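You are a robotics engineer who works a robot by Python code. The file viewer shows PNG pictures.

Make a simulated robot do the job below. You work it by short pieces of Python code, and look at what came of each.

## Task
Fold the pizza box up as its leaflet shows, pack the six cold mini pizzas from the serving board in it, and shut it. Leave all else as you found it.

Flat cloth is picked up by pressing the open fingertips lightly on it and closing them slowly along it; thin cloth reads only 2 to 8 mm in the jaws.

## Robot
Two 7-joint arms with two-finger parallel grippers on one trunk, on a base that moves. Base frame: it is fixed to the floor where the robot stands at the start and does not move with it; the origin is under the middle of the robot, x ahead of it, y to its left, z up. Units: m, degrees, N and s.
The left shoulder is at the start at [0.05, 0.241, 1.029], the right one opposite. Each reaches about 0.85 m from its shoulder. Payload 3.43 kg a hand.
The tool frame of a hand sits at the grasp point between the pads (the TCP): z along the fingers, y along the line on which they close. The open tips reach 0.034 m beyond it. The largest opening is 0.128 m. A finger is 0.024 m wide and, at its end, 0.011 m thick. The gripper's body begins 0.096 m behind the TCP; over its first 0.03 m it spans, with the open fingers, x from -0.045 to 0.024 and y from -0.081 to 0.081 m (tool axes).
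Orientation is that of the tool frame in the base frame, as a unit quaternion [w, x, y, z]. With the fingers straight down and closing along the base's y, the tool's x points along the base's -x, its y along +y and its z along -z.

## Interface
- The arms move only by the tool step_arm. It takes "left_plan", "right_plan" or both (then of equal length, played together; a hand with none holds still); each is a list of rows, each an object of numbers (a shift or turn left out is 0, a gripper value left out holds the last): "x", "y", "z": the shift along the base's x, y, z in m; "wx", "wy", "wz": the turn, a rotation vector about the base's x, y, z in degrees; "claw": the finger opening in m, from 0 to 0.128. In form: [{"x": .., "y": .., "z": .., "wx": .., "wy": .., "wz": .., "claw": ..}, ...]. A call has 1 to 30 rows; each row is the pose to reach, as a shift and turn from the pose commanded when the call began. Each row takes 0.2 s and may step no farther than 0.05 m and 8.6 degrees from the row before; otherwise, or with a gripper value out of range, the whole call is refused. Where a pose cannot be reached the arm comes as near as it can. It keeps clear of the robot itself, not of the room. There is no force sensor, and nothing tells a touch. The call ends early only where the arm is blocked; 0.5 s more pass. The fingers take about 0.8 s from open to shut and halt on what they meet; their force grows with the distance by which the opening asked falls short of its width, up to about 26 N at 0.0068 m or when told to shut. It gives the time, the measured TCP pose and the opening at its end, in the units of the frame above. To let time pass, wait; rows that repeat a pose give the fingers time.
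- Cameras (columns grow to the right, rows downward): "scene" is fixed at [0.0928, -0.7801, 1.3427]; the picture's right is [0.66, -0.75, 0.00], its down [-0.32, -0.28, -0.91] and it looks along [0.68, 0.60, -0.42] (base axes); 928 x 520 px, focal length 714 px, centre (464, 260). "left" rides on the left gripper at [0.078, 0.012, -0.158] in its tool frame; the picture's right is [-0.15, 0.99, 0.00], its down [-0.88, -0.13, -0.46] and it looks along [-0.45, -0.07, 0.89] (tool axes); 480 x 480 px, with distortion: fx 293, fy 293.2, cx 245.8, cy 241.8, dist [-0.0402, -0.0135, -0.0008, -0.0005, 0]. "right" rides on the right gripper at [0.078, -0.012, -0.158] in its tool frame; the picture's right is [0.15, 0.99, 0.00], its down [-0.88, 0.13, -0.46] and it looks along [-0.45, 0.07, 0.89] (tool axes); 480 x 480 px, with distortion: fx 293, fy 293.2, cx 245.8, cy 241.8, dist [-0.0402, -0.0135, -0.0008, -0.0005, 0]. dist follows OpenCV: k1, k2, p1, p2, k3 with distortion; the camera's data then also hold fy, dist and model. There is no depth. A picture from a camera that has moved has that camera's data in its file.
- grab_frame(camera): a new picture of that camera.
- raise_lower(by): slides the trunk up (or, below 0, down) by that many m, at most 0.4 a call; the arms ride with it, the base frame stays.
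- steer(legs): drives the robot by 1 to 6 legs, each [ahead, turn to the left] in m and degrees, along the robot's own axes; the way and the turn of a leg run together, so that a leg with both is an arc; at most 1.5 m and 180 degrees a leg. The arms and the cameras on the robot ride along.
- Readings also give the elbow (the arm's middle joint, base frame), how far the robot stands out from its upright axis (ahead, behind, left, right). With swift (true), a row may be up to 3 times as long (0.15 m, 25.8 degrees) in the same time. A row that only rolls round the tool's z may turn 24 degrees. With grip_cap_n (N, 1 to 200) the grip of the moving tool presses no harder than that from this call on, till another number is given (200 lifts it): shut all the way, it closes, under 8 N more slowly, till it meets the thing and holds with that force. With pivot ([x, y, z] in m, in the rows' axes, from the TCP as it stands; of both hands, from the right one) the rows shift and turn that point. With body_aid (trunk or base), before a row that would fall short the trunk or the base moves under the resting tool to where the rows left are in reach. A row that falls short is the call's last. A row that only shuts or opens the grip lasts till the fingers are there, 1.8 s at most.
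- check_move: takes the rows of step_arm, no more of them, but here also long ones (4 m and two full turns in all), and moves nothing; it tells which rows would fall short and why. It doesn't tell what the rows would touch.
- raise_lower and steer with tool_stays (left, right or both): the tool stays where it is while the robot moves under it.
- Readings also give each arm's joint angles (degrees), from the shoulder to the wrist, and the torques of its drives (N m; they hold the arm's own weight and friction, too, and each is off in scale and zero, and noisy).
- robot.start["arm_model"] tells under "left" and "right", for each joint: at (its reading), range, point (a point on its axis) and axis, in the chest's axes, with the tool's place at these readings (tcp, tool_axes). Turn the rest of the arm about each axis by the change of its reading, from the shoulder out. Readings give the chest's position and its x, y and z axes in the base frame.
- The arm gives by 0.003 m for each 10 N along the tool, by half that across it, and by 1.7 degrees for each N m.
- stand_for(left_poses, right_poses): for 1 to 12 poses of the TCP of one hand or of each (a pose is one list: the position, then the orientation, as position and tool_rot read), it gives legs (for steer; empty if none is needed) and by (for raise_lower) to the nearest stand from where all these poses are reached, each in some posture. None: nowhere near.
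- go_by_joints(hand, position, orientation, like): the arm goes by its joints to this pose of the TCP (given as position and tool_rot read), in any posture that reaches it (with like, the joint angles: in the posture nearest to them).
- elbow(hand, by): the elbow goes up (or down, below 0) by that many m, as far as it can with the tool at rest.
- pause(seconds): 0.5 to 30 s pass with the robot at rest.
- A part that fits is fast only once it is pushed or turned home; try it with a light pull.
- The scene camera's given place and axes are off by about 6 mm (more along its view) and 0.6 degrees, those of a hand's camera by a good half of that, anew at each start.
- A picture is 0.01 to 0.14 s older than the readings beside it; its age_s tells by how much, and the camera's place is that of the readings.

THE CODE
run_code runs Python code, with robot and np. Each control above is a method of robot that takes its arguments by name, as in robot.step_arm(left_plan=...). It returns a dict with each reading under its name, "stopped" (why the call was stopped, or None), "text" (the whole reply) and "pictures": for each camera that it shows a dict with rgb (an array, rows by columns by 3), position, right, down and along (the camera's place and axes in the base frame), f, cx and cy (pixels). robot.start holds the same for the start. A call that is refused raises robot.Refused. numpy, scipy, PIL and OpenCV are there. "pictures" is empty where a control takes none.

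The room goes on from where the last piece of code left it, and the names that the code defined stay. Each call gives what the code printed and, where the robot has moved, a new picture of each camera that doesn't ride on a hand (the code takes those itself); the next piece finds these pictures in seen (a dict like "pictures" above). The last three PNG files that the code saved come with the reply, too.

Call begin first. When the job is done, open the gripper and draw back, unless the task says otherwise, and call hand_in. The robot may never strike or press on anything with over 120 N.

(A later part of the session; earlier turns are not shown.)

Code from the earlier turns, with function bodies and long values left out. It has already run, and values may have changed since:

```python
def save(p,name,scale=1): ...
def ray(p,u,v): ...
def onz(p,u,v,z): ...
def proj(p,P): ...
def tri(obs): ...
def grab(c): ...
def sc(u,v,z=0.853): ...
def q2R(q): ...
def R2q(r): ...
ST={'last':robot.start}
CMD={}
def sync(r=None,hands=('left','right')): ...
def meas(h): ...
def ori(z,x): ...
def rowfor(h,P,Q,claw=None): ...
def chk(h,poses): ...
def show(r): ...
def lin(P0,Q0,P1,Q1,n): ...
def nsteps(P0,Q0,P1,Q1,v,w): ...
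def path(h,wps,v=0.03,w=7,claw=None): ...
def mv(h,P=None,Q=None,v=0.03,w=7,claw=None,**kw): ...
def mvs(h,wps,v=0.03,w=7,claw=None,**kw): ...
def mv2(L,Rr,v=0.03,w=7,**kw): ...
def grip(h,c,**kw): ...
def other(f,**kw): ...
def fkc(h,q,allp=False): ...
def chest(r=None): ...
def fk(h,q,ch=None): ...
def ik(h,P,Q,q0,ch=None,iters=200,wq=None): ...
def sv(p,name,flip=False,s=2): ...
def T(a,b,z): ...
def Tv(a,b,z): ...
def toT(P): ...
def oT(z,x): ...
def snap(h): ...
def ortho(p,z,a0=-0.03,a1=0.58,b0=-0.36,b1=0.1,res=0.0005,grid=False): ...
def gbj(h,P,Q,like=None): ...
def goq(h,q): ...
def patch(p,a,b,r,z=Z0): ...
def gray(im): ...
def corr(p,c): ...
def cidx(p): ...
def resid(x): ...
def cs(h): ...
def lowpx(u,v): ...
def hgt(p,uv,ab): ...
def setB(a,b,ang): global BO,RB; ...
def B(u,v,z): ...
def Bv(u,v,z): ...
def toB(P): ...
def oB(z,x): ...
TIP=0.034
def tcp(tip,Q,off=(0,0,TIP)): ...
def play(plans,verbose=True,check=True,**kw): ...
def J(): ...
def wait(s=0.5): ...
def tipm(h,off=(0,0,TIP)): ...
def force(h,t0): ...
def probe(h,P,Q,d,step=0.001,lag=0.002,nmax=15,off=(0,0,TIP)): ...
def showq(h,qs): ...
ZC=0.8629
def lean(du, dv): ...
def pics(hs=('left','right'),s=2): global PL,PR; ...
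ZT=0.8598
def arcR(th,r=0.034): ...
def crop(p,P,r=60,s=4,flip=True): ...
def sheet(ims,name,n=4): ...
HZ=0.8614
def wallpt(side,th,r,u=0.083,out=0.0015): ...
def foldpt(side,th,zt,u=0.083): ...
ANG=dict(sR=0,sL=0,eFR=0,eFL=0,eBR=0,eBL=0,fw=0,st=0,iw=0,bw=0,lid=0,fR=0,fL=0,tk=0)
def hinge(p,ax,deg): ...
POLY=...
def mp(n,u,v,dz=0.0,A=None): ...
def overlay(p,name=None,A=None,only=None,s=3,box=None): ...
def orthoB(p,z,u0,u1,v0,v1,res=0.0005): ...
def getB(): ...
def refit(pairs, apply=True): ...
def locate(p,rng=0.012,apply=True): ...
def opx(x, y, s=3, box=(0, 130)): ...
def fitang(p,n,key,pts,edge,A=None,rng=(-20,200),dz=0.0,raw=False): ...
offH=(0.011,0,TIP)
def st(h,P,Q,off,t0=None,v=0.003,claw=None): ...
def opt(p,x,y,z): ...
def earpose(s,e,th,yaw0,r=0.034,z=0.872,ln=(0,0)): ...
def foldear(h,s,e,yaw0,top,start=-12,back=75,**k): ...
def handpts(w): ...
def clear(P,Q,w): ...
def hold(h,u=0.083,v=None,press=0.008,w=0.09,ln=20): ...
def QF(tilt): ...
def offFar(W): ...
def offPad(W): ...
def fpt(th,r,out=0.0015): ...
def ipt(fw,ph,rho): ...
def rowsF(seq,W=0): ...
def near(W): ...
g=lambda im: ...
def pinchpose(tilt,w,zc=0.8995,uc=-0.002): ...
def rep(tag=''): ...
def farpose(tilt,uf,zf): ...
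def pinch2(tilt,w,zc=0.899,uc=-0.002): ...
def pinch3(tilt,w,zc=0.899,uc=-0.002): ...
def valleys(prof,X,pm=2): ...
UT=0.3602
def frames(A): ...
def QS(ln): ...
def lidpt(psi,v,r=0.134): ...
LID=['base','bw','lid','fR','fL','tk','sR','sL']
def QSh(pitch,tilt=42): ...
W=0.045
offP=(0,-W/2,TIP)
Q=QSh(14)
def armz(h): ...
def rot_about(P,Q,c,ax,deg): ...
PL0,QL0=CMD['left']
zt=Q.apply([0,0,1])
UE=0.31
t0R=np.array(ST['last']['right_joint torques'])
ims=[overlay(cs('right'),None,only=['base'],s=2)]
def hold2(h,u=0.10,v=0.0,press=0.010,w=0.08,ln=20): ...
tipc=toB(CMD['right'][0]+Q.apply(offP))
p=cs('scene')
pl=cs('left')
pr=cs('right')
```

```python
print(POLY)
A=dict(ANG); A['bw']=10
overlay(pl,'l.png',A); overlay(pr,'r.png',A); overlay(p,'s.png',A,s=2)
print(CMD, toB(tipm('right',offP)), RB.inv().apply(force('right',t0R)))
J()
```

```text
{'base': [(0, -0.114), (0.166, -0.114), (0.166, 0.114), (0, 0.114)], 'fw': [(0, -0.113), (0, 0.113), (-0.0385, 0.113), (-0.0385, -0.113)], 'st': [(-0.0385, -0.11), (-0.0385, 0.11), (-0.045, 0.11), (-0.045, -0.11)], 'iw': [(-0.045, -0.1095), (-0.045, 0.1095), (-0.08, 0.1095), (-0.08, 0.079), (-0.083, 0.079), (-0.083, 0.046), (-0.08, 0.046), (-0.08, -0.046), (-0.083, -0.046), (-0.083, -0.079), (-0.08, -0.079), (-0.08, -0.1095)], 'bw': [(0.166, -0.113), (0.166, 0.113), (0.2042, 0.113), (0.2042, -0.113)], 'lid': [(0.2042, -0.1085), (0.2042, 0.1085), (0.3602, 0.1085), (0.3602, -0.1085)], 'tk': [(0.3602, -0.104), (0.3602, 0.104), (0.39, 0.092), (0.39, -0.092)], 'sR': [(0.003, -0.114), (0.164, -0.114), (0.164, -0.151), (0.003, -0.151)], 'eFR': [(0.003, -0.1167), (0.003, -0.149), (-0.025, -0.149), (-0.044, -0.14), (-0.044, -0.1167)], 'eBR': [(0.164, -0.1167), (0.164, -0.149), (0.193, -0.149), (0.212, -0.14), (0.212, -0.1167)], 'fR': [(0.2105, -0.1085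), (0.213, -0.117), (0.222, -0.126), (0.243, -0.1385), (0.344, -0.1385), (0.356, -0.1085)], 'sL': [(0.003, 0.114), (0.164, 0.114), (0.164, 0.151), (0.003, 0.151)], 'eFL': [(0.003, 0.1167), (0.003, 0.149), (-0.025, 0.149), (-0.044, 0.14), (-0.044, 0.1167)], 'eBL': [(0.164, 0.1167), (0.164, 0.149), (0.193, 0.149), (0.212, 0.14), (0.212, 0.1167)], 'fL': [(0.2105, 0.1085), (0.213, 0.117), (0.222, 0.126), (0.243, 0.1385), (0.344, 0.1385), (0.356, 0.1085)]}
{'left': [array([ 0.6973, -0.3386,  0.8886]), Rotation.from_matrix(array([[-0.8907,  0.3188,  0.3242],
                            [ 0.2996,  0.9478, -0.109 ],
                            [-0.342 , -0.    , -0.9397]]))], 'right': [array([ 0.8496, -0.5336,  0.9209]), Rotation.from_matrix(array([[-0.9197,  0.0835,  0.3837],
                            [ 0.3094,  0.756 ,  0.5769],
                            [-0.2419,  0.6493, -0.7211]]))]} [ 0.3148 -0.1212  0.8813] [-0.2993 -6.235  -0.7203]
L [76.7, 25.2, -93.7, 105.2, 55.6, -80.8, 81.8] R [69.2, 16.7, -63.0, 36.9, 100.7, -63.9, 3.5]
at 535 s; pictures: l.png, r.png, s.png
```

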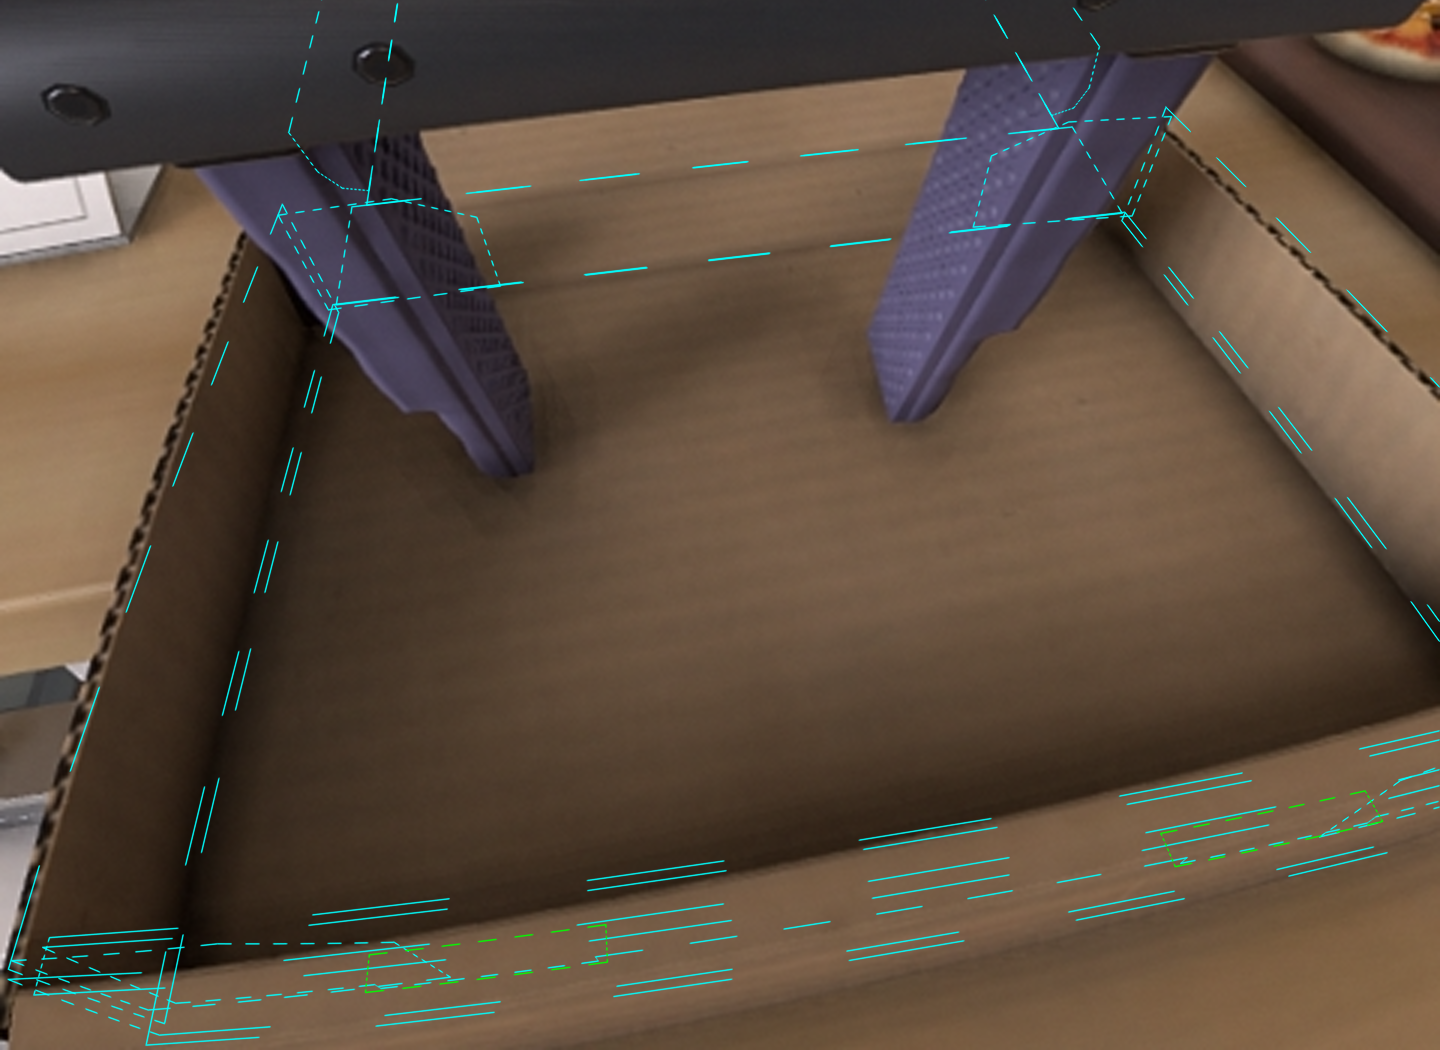

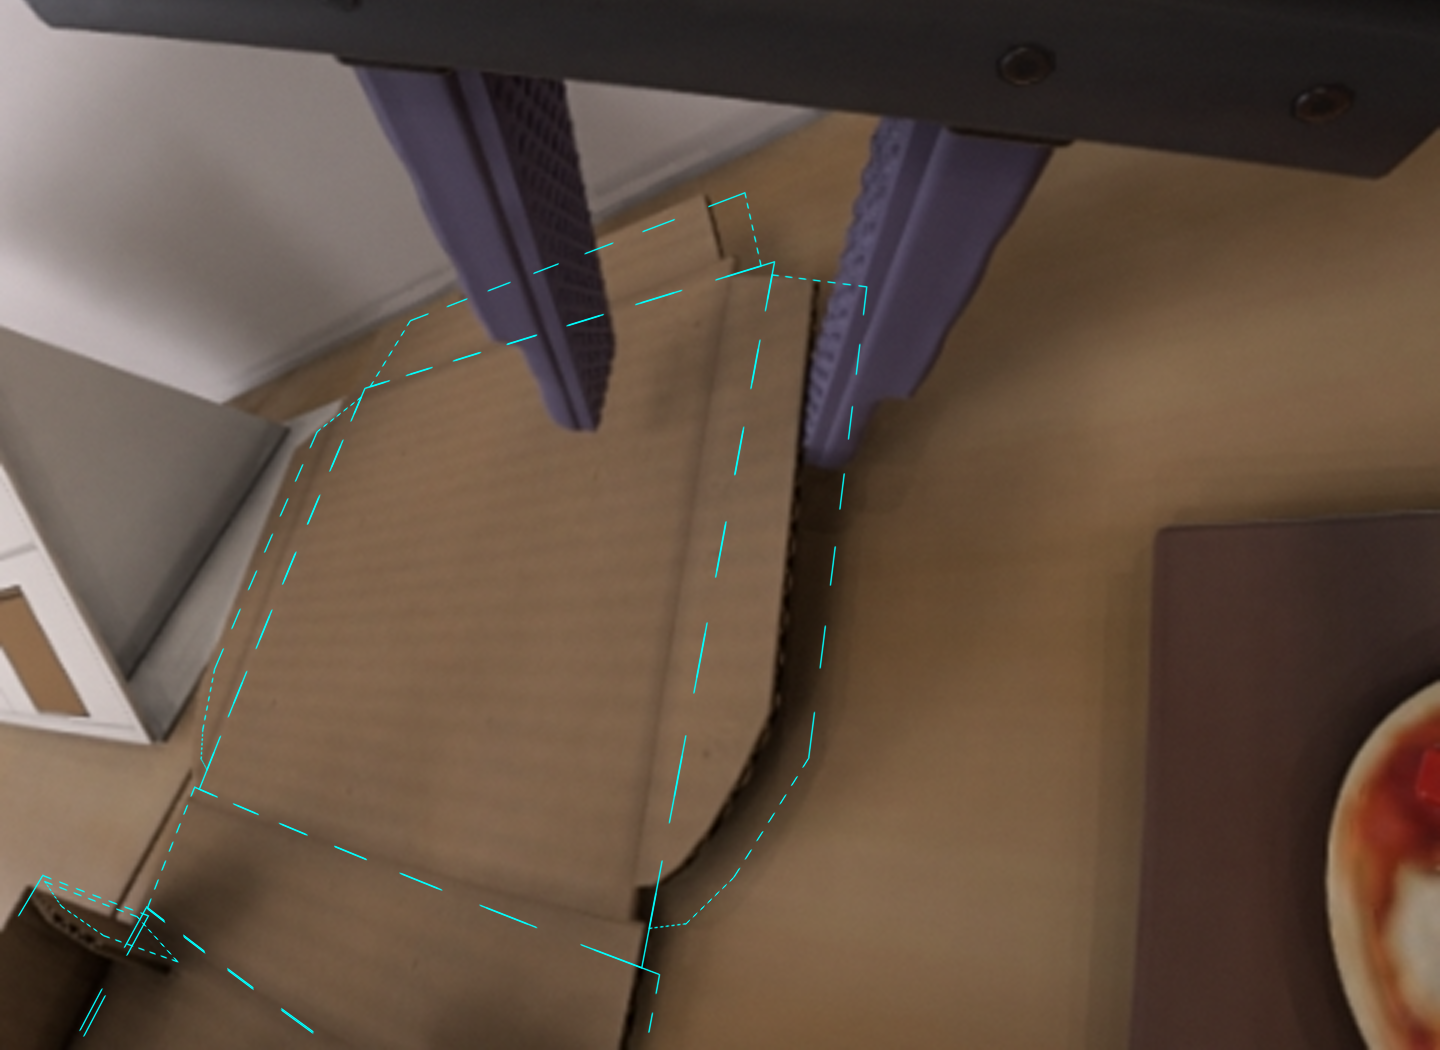

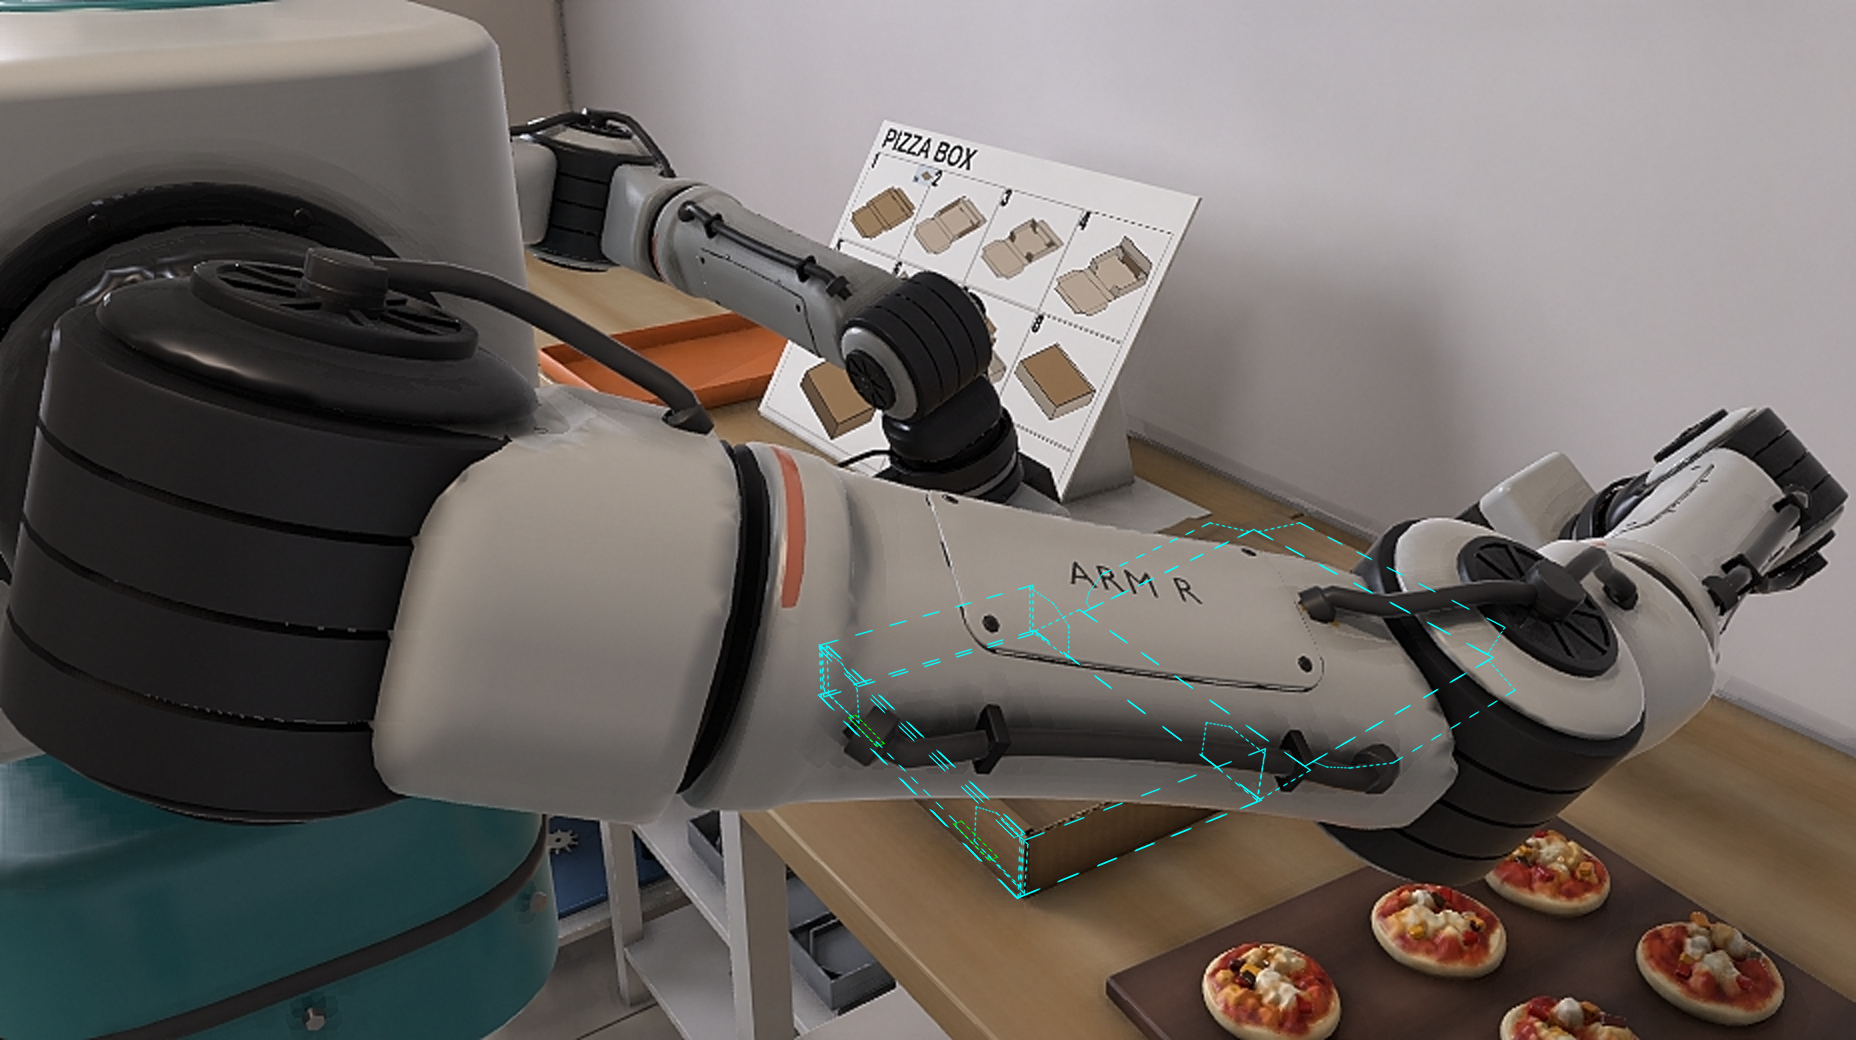

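```python
from scipy.optimize import least_squares
def gfit(obs,keys,A=None,pose=True,apply=False,wp=(0.3,0.3,0.3)):
    """obs: (pic,panel,(u,v) or ((u,v),(u,v)) edge,dz,(x,y) overlay px [hand 3x] or raw for scene)"""
    A=dict(A or ANG); rays=[ray(o[0],*(opx(*o[4]) if 'hand' in o[0] else o[4])) for o in obs]
    def res(x):
        for k,val in zip(keys,x[3:]): A[k]=val
        F=frames(A); th=np.radians(x[2]) if pose else 0; c,s=np.cos(th),np.sin(th); t=x[:2]/1000 if pose else (0,0)
        def X(n,uv,dz):
            q=F[n]@np.array([uv[0],uv[1],HZ+dz,1]); return B(c*q[0]-s*q[1]+t[0],s*q[0]+c*q[1]+t[1],q[2])
        out=[]
        for (pp,n,uv,dz,_),(o,d) in zip(obs,rays):
            d=d/np.linalg.norm(d)
            if np.ndim(uv)==1: out+=list(1000*np.cross(X(n,uv,dz)-o,d))
            else:
                a,b=X(n,uv[0],dz),X(n,uv[1],dz); nn=np.cross(d,b-a); out+=[1000*(a-o)@nn/np.linalg.norm(nn),0,0]
        return np.array(out+[0.03*x[0],0.03*x[1],0.03*x[2]])
    r=least_squares(res,np.array([0,0,0]+[A[k] for k in keys],float))
    e=res(r.x)[:-3].reshape(-1,3)
    print('du,dv,yaw',r.x[:3].round(2),dict(zip(keys,r.x[3:].round(1))),'res',np.linalg.norm(e,axis=1).round(1))
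    if apply:
        if pose:
            o=toT(B(r.x[0]/1000,r.x[1]/1000,0)); setB(o[0],o[1],getB()[2]+r.x[2]); print('B',np.round(getB(),4))
        ANG.update({k:float(v) for k,v in zip(keys,r.x[3:])})
    return r.x
h=0.0015
obs=[(pr,'lid',(UT,-0.1085),h,(735,260)),(pr,'tk',(0.39,-0.092),h,(706,197)),(pr,'fR',(0.344,-0.1385),h,(814,283)),(pr,'fR',(0.243,-0.1385),h,(774,715)),
(pr,'fR',(0.2105,-0.1085),h,(637,887)),(pr,'bw',(0.2042,-0.113),h,(643,925)),(pr,'bw',(0.2042,0.113),h,(190,793)),
(pl,'sL',((0.003,0.151),(0.164,0.151)),0,(245,238)),(pl,'sL',((0.003,0.151),(0.164,0.151)),0,(15,920)),(pl,'sR',((0.003,-0.151),(0.164,-0.151)),0,(1172,132)),(pl,'sR',((0.003,-0.151),(0.164,-0.151)),0,(1436,393)),
(p,'base',(-0.001,-0.115),-h,(1021/2,897/2))]
A=dict(ANG);A['bw']=10
x=gfit(obs,['bw','lid','fR'],A)
```

```text
du,dv,yaw [1.3  0.67 2.26] {'bw': np.float64(5.3), 'lid': np.float64(6.0), 'fR': np.float64(2.9)} res [0.3 0.2 1.5 0.6 0.4 0.9 0.6 1.8 1.2 0.3 0.1 1.7]
at 535 s; pictures: none, as the robot has not moved
```

```python
x=gfit(obs,['bw','lid','fR'],A,apply=True)
offC=np.array([0,-W/2,TIP-0.006])
c0=toB(tipm('right',offC)); cc=toB(CMD['right'][0]+CMD['right'][1].apply(offC)); print(c0,cc)
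r0=np.hypot(c0[0]-0.166,c0[2]-HZ); ps0=np.degrees(np.arctan2(c0[2]-HZ,c0[0]-0.166)); print(r0,ps0)
def arcP(ps,r,v): return B(0.166+r*np.cos(np.radians(ps)),v,HZ+r*np.sin(np.radians(ps)))
vC=c0[1]+0.004
wps=[]
for ps,ti in [(14,44),(19,47),(24,51),(29,56)]:
    Q=QSh(8+0.6*ps,ti); wps.append((tcp(arcP(ps,r0-0.0005,vC),Q,offC),Q))
mvs('right',wps,v=0.006,w=3)
print(toB(tipm('right',offC)),toB(arcP(29,r0,vC)))
pr=cs('right'); A=dict(ANG);A['bw']=22;A['lid']=10
overlay(pr,'r.png',A)
```

```text
du,dv,yaw [1.3  0.67 2.26] {'bw': np.float64(5.3), 'lid': np.float64(6.0), 'fR': np.float64(2.9)} res [0.3 0.2 1.5 0.6 0.4 0.9 0.6 1.8 1.2 0.3 0.1 1.7]
B [ 0.0754 -0.1282 -1.6303]
[ 0.3072 -0.1381  0.8857] [ 0.3077 -0.1322  0.8861]
0.1432605094623725 9.763492857228208
t=537.6 | l [ 0.6977 -0.3389  0.8992] w=0.0800 err=[ 0.4 -0.3 10.6] 0.9deg | r [ 0.8235 -0.5409  0.9631] w=0.0461 err=[-1.2 -3.3  1.5] 0.5deg
[ 0.2907 -0.1379  0.9321] [ 0.2913 -0.1341  0.9309]
at 538 s; pictures: scene, r.png
```

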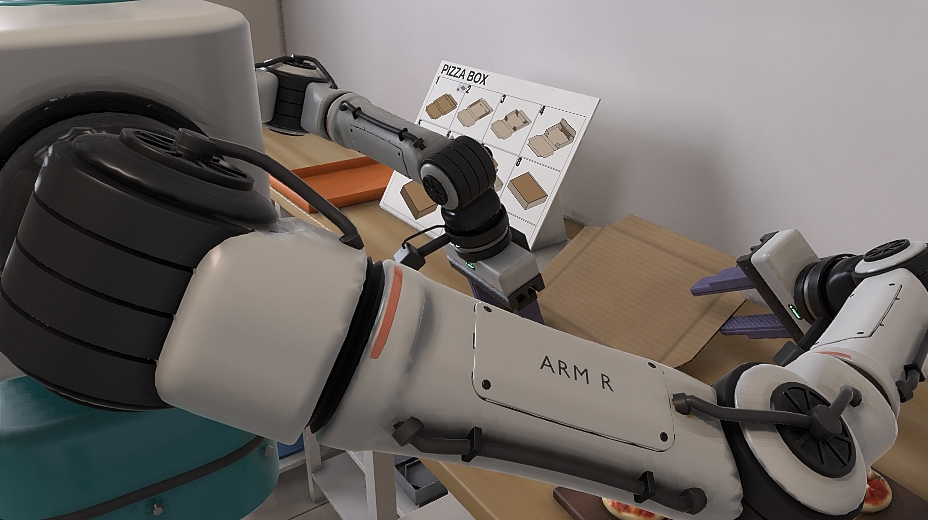

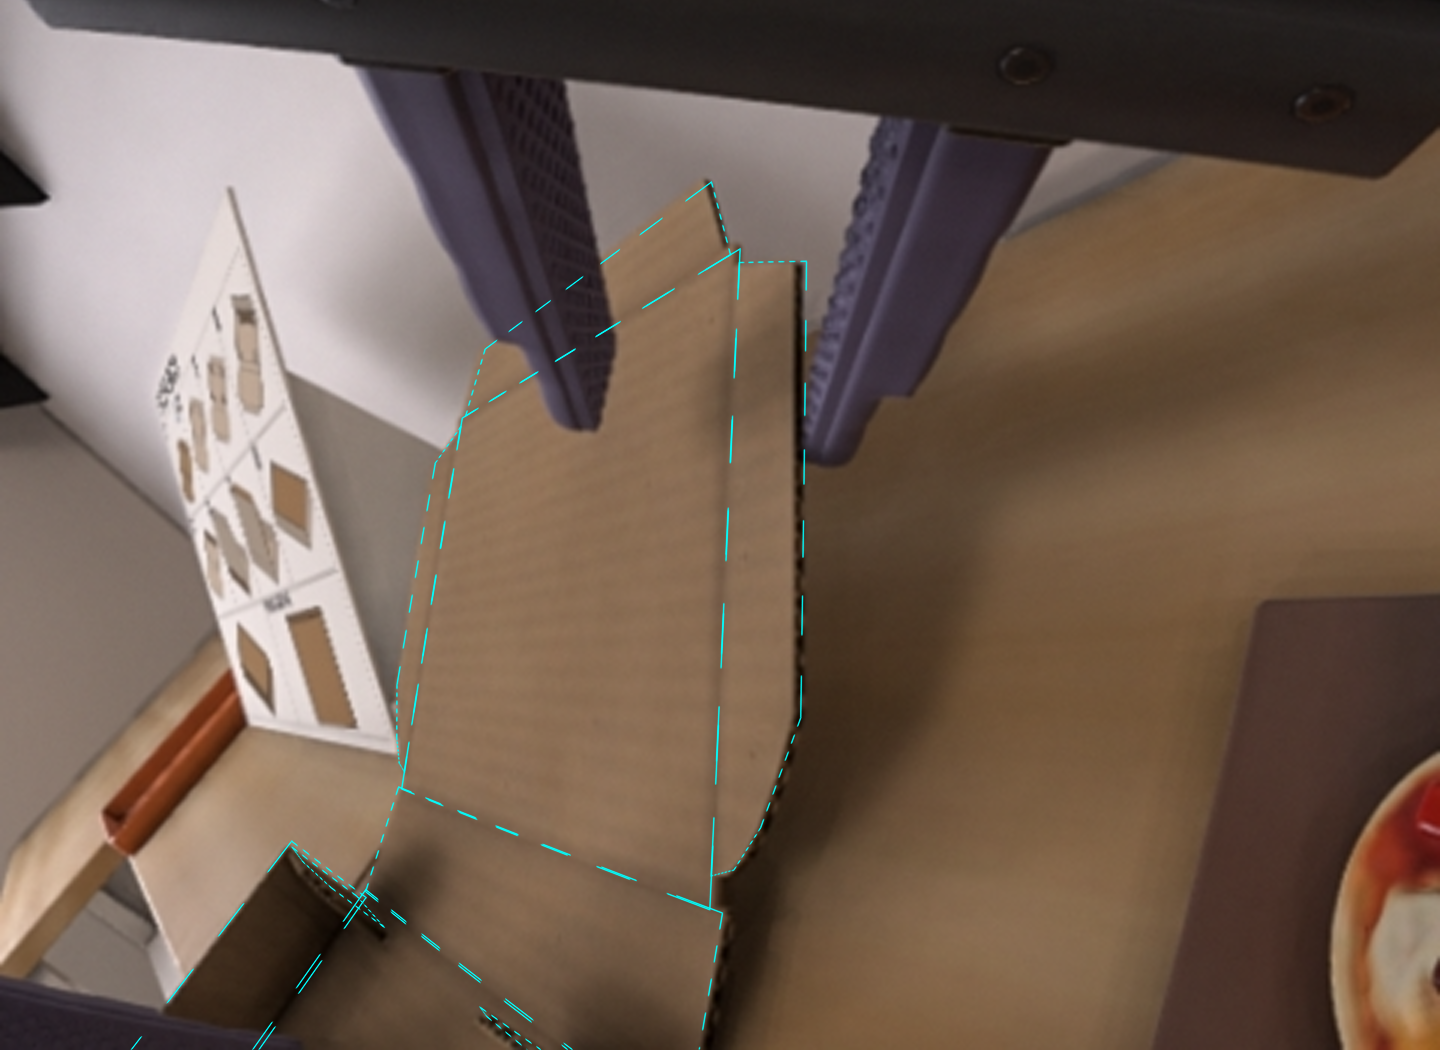

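```python
wps=[]
for ps,ti in [(34,62),(39,68),(44,74),(48,80)]:
    Q=QSh(8+0.62*ps,ti); wps.append((tcp(arcP(ps,r0-0.0005,vC),Q,offC),Q))
mvs('right',wps,v=0.006,w=3)
print(toB(tipm('right',offC)),toB(arcP(48,r0,vC)))
pr=cs('right'); A=dict(ANG);A['bw']=39;A['lid']=12
overlay(pr,'r.png',A); J()
```

```text
t=540.2 | l [ 0.6977 -0.339   0.8992] w=0.0800 err=[ 0.4 -0.4 10.6] 0.8deg | r [ 0.7904 -0.5424  0.9898] w=0.0459 err=[-0.8 -1.   0.9] 0.3deg
[ 0.2611 -0.1354  0.9684] [ 0.2619 -0.1341  0.9679]
L [76.7, 25.1, -93.7, 105.2, 55.6, -80.8, 81.8] R [54.6, 22.2, -37.6, 38.7, 125.4, -79.2, -42.4]
at 540 s; pictures: scene, r.png
```

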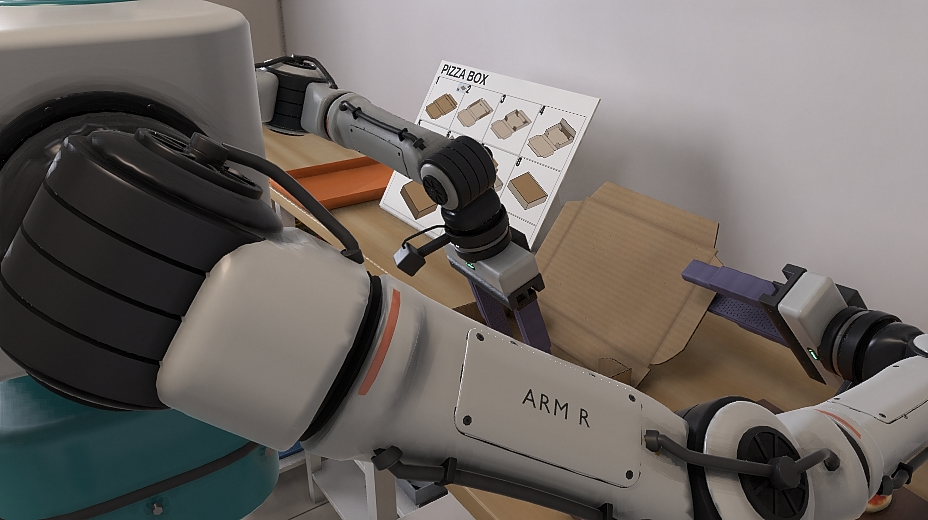

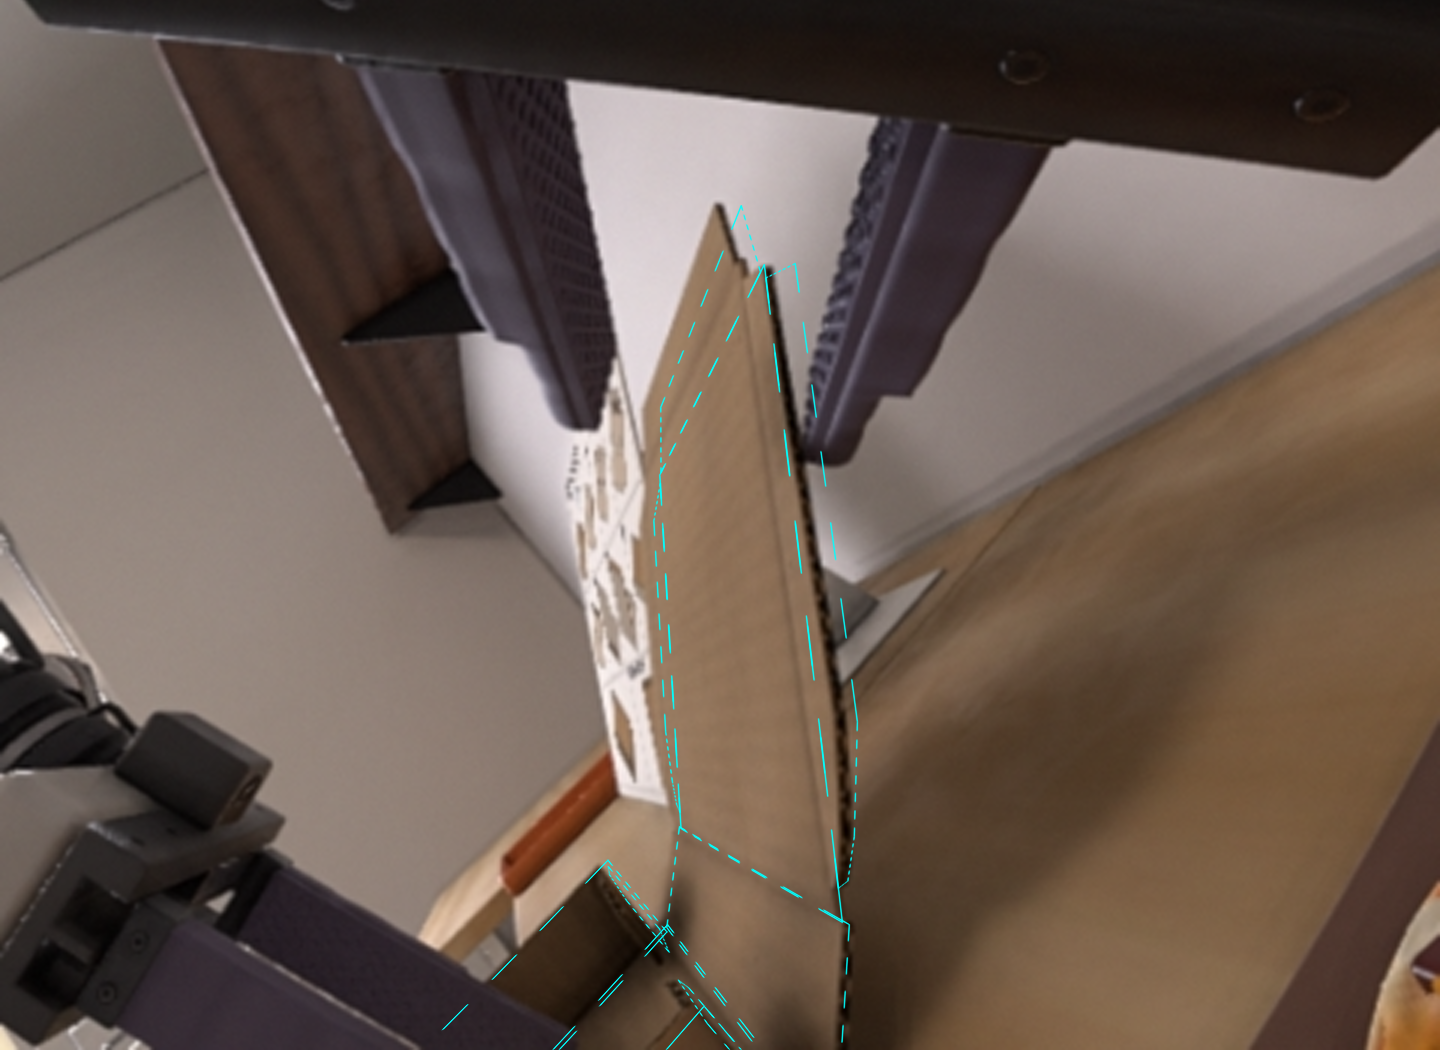

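```python
print([j['range'] for j in robot.start['arm_model']['right']['joints']] if 'joints' in robot.start['arm_model']['right'] else robot.start['arm_model']['right'].keys())
wps=[]
for dv,ti,pt in [(0.008,83,40),(0.02,86,43),(0.042,88,45)]:
    Q=QSh(pt,ti); wps.append((tcp(arcP(48,r0-0.0005,vC+dv),Q,offC),Q))
mvs('right',wps,v=0.005,w=3)
print(toB(tipm('right',offC)))
pr=cs('right'); A=dict(ANG);A['bw']=40;A['lid']=13
overlay(pr,'r.png',A); J()
```

```text
dict_keys(['at', 'range', 'point', 'axis', 'slides', 'tcp', 'tool_axes'])
t=542.7 | l [ 0.6977 -0.3391  0.8992] w=0.0800 err=[ 0.4 -0.5 10.6] 0.9deg | r [ 0.7988 -0.5048  0.9878] w=0.0458 err=[-3.1 -0.4  3.7] 0.3deg
[ 0.2588 -0.0934  0.9713]
L [76.4, 25.1, -94.0, 105.1, 55.2, -80.6, 81.9] R [66.3, 7.2, -41.0, 3.1, 130.8, -92.5, -66.6]
at 543 s; pictures: scene, r.png
```

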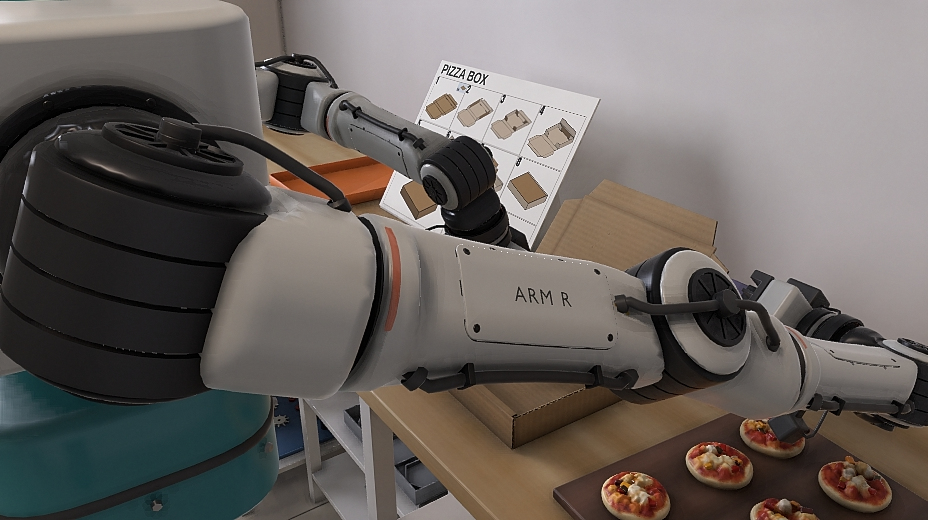

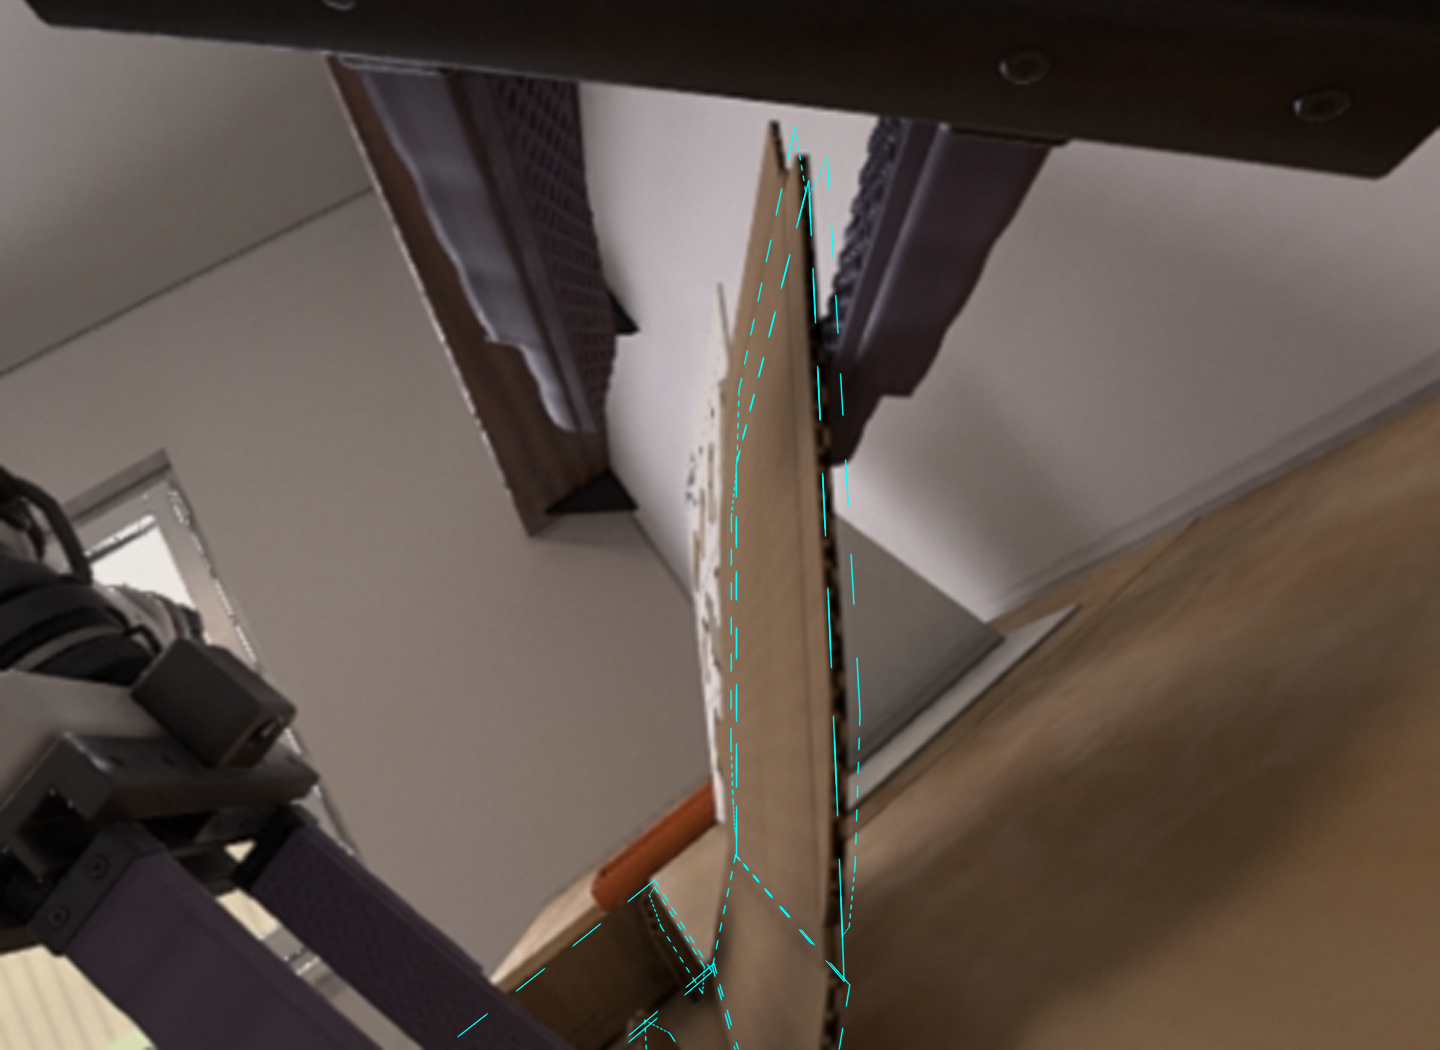

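```python
offE=np.array([0.0115,-W/2,TIP-0.006])
def lidP(bw,lid,s,v,dn=0.0):
    a,b=np.radians(bw),np.radians(bw+lid)
    return B(0.166+0.0382*np.cos(a)+s*np.cos(b)-dn*np.sin(b),v,HZ+0.0382*np.sin(a)+s*np.sin(b)+dn*np.cos(b))
print(toB(tipm('right',offE)),toB(lidP(41,14,0.096,-0.093,-0.0015)), 'cam',toB(tipm('right',(0.1,0,-0.158))))
wps=[]
for bw,ld,pt in [(48,15,45),(56,17,45),(64,18.5,46),(72,20,47)]:
    Q=QSh(pt,88); P=tcp(lidP(bw,ld,0.098,-0.093,-0.0015),Q,offE); wps.append((P,Q)); print(toB(P),toB(P+Q.apply((0.1,0,-0.158))))
mvs('right',wps,v=0.006,w=3)
pr=cs('right'); A=dict(ANG);A['bw']=72;A['lid']=20
overlay(pr,'r.png',A); J()
```

```text
[ 0.2507 -0.0934  0.9631] [ 0.2511 -0.093   0.9642] cam [ 0.1668 -0.2781  0.9208]
[ 0.2289 -0.1202  1.0011] [ 0.1543 -0.2781  0.9343]
[ 0.209  -0.1202  1.0111] [ 0.1344 -0.2781  0.9443]
[ 0.1881 -0.1202  1.0173] [ 0.1147 -0.2781  0.9492]
[ 0.1666 -0.1202  1.0201] [ 0.0943 -0.2781  0.9508]
t=546.3 | l [ 0.6969 -0.3389  0.8995] w=0.0800 err=[-0.4 -0.3 10.9] 0.8deg | r [ 0.7254 -0.4849  1.0225] w=0.0457 err=[-1.1 -1.6  2.4] 0.3deg
L [76.5, 25.1, -94.0, 105.1, 55.2, -80.5, 81.7] R [40.6, 28.6, -34.5, 68.0, 129.4, -71.6, -43.1]
at 546 s; pictures: scene, r.png
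```

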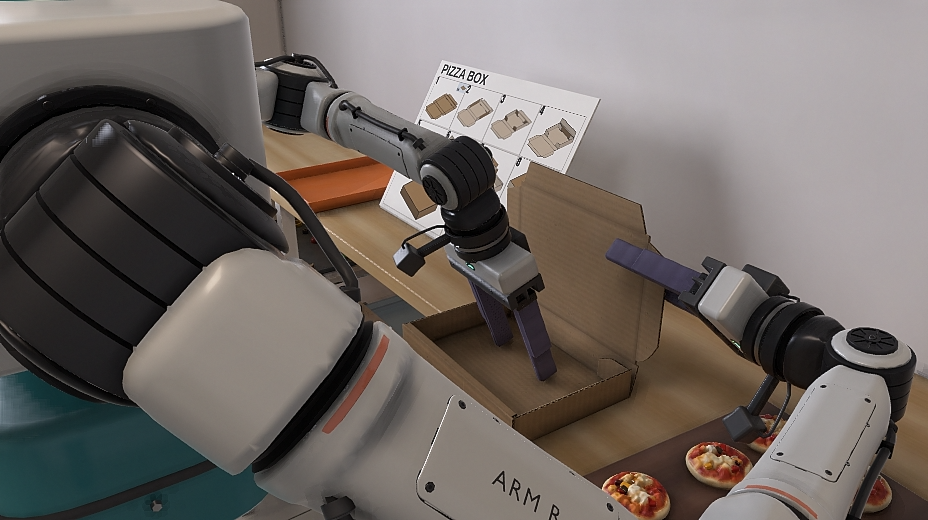

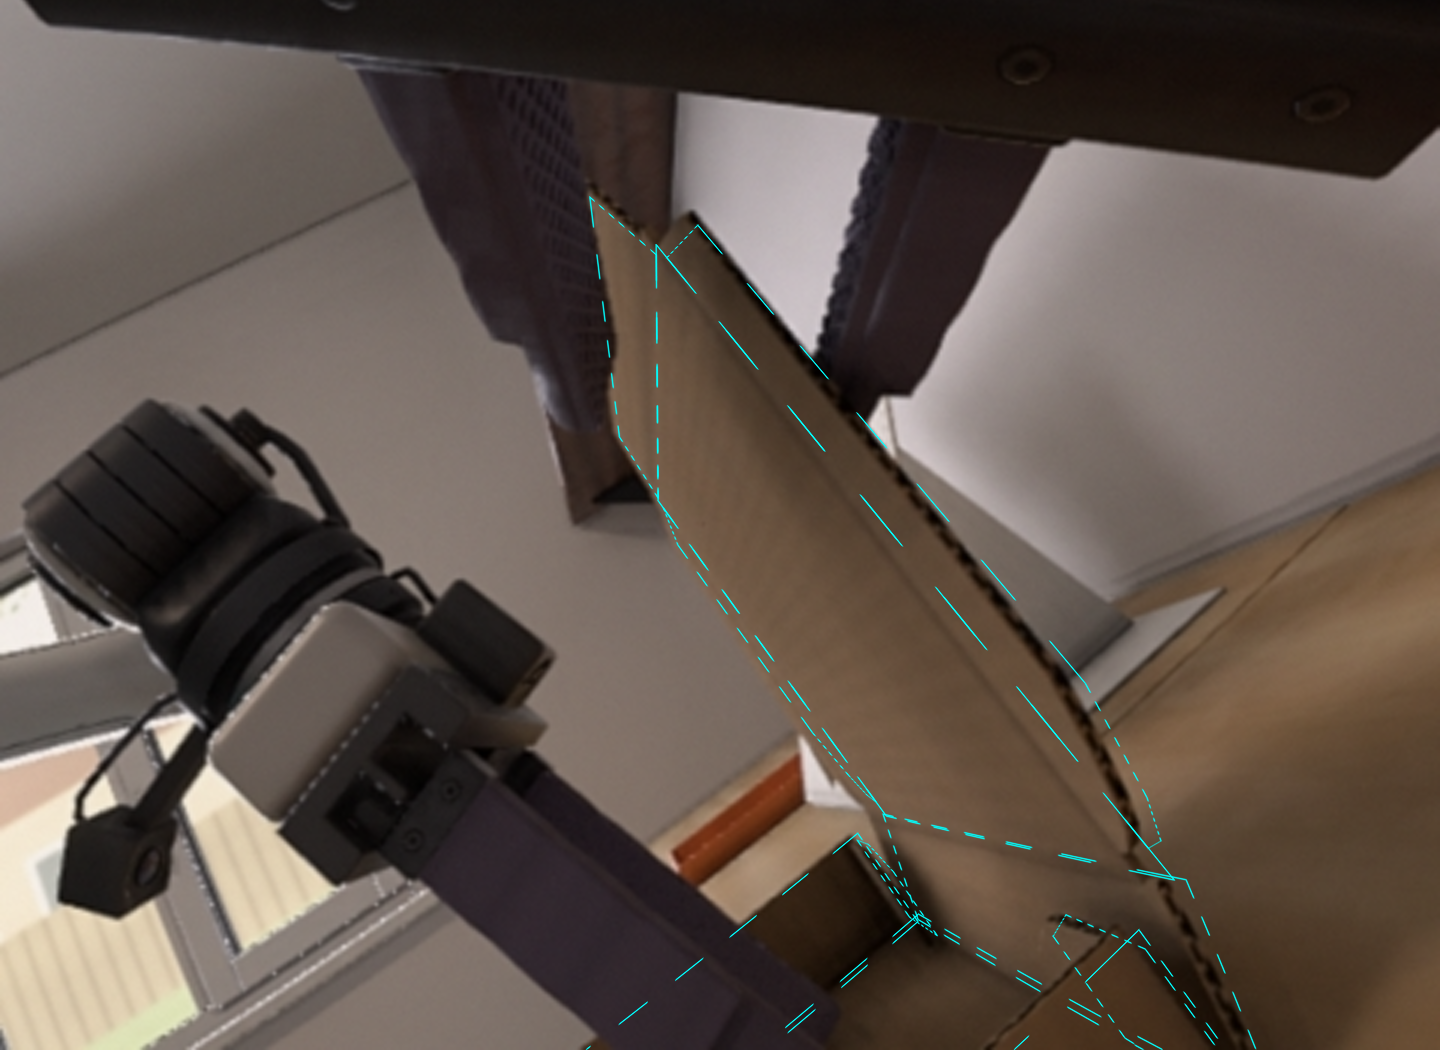

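```python
p=cs('scene'); overlay(p,'s.png',A,s=4,box=(380,140,740,460)); pl=cs('left'); overlay(pl,'l.png',A)
```

```text
at 546 s; pictures: s.png, l.png
```

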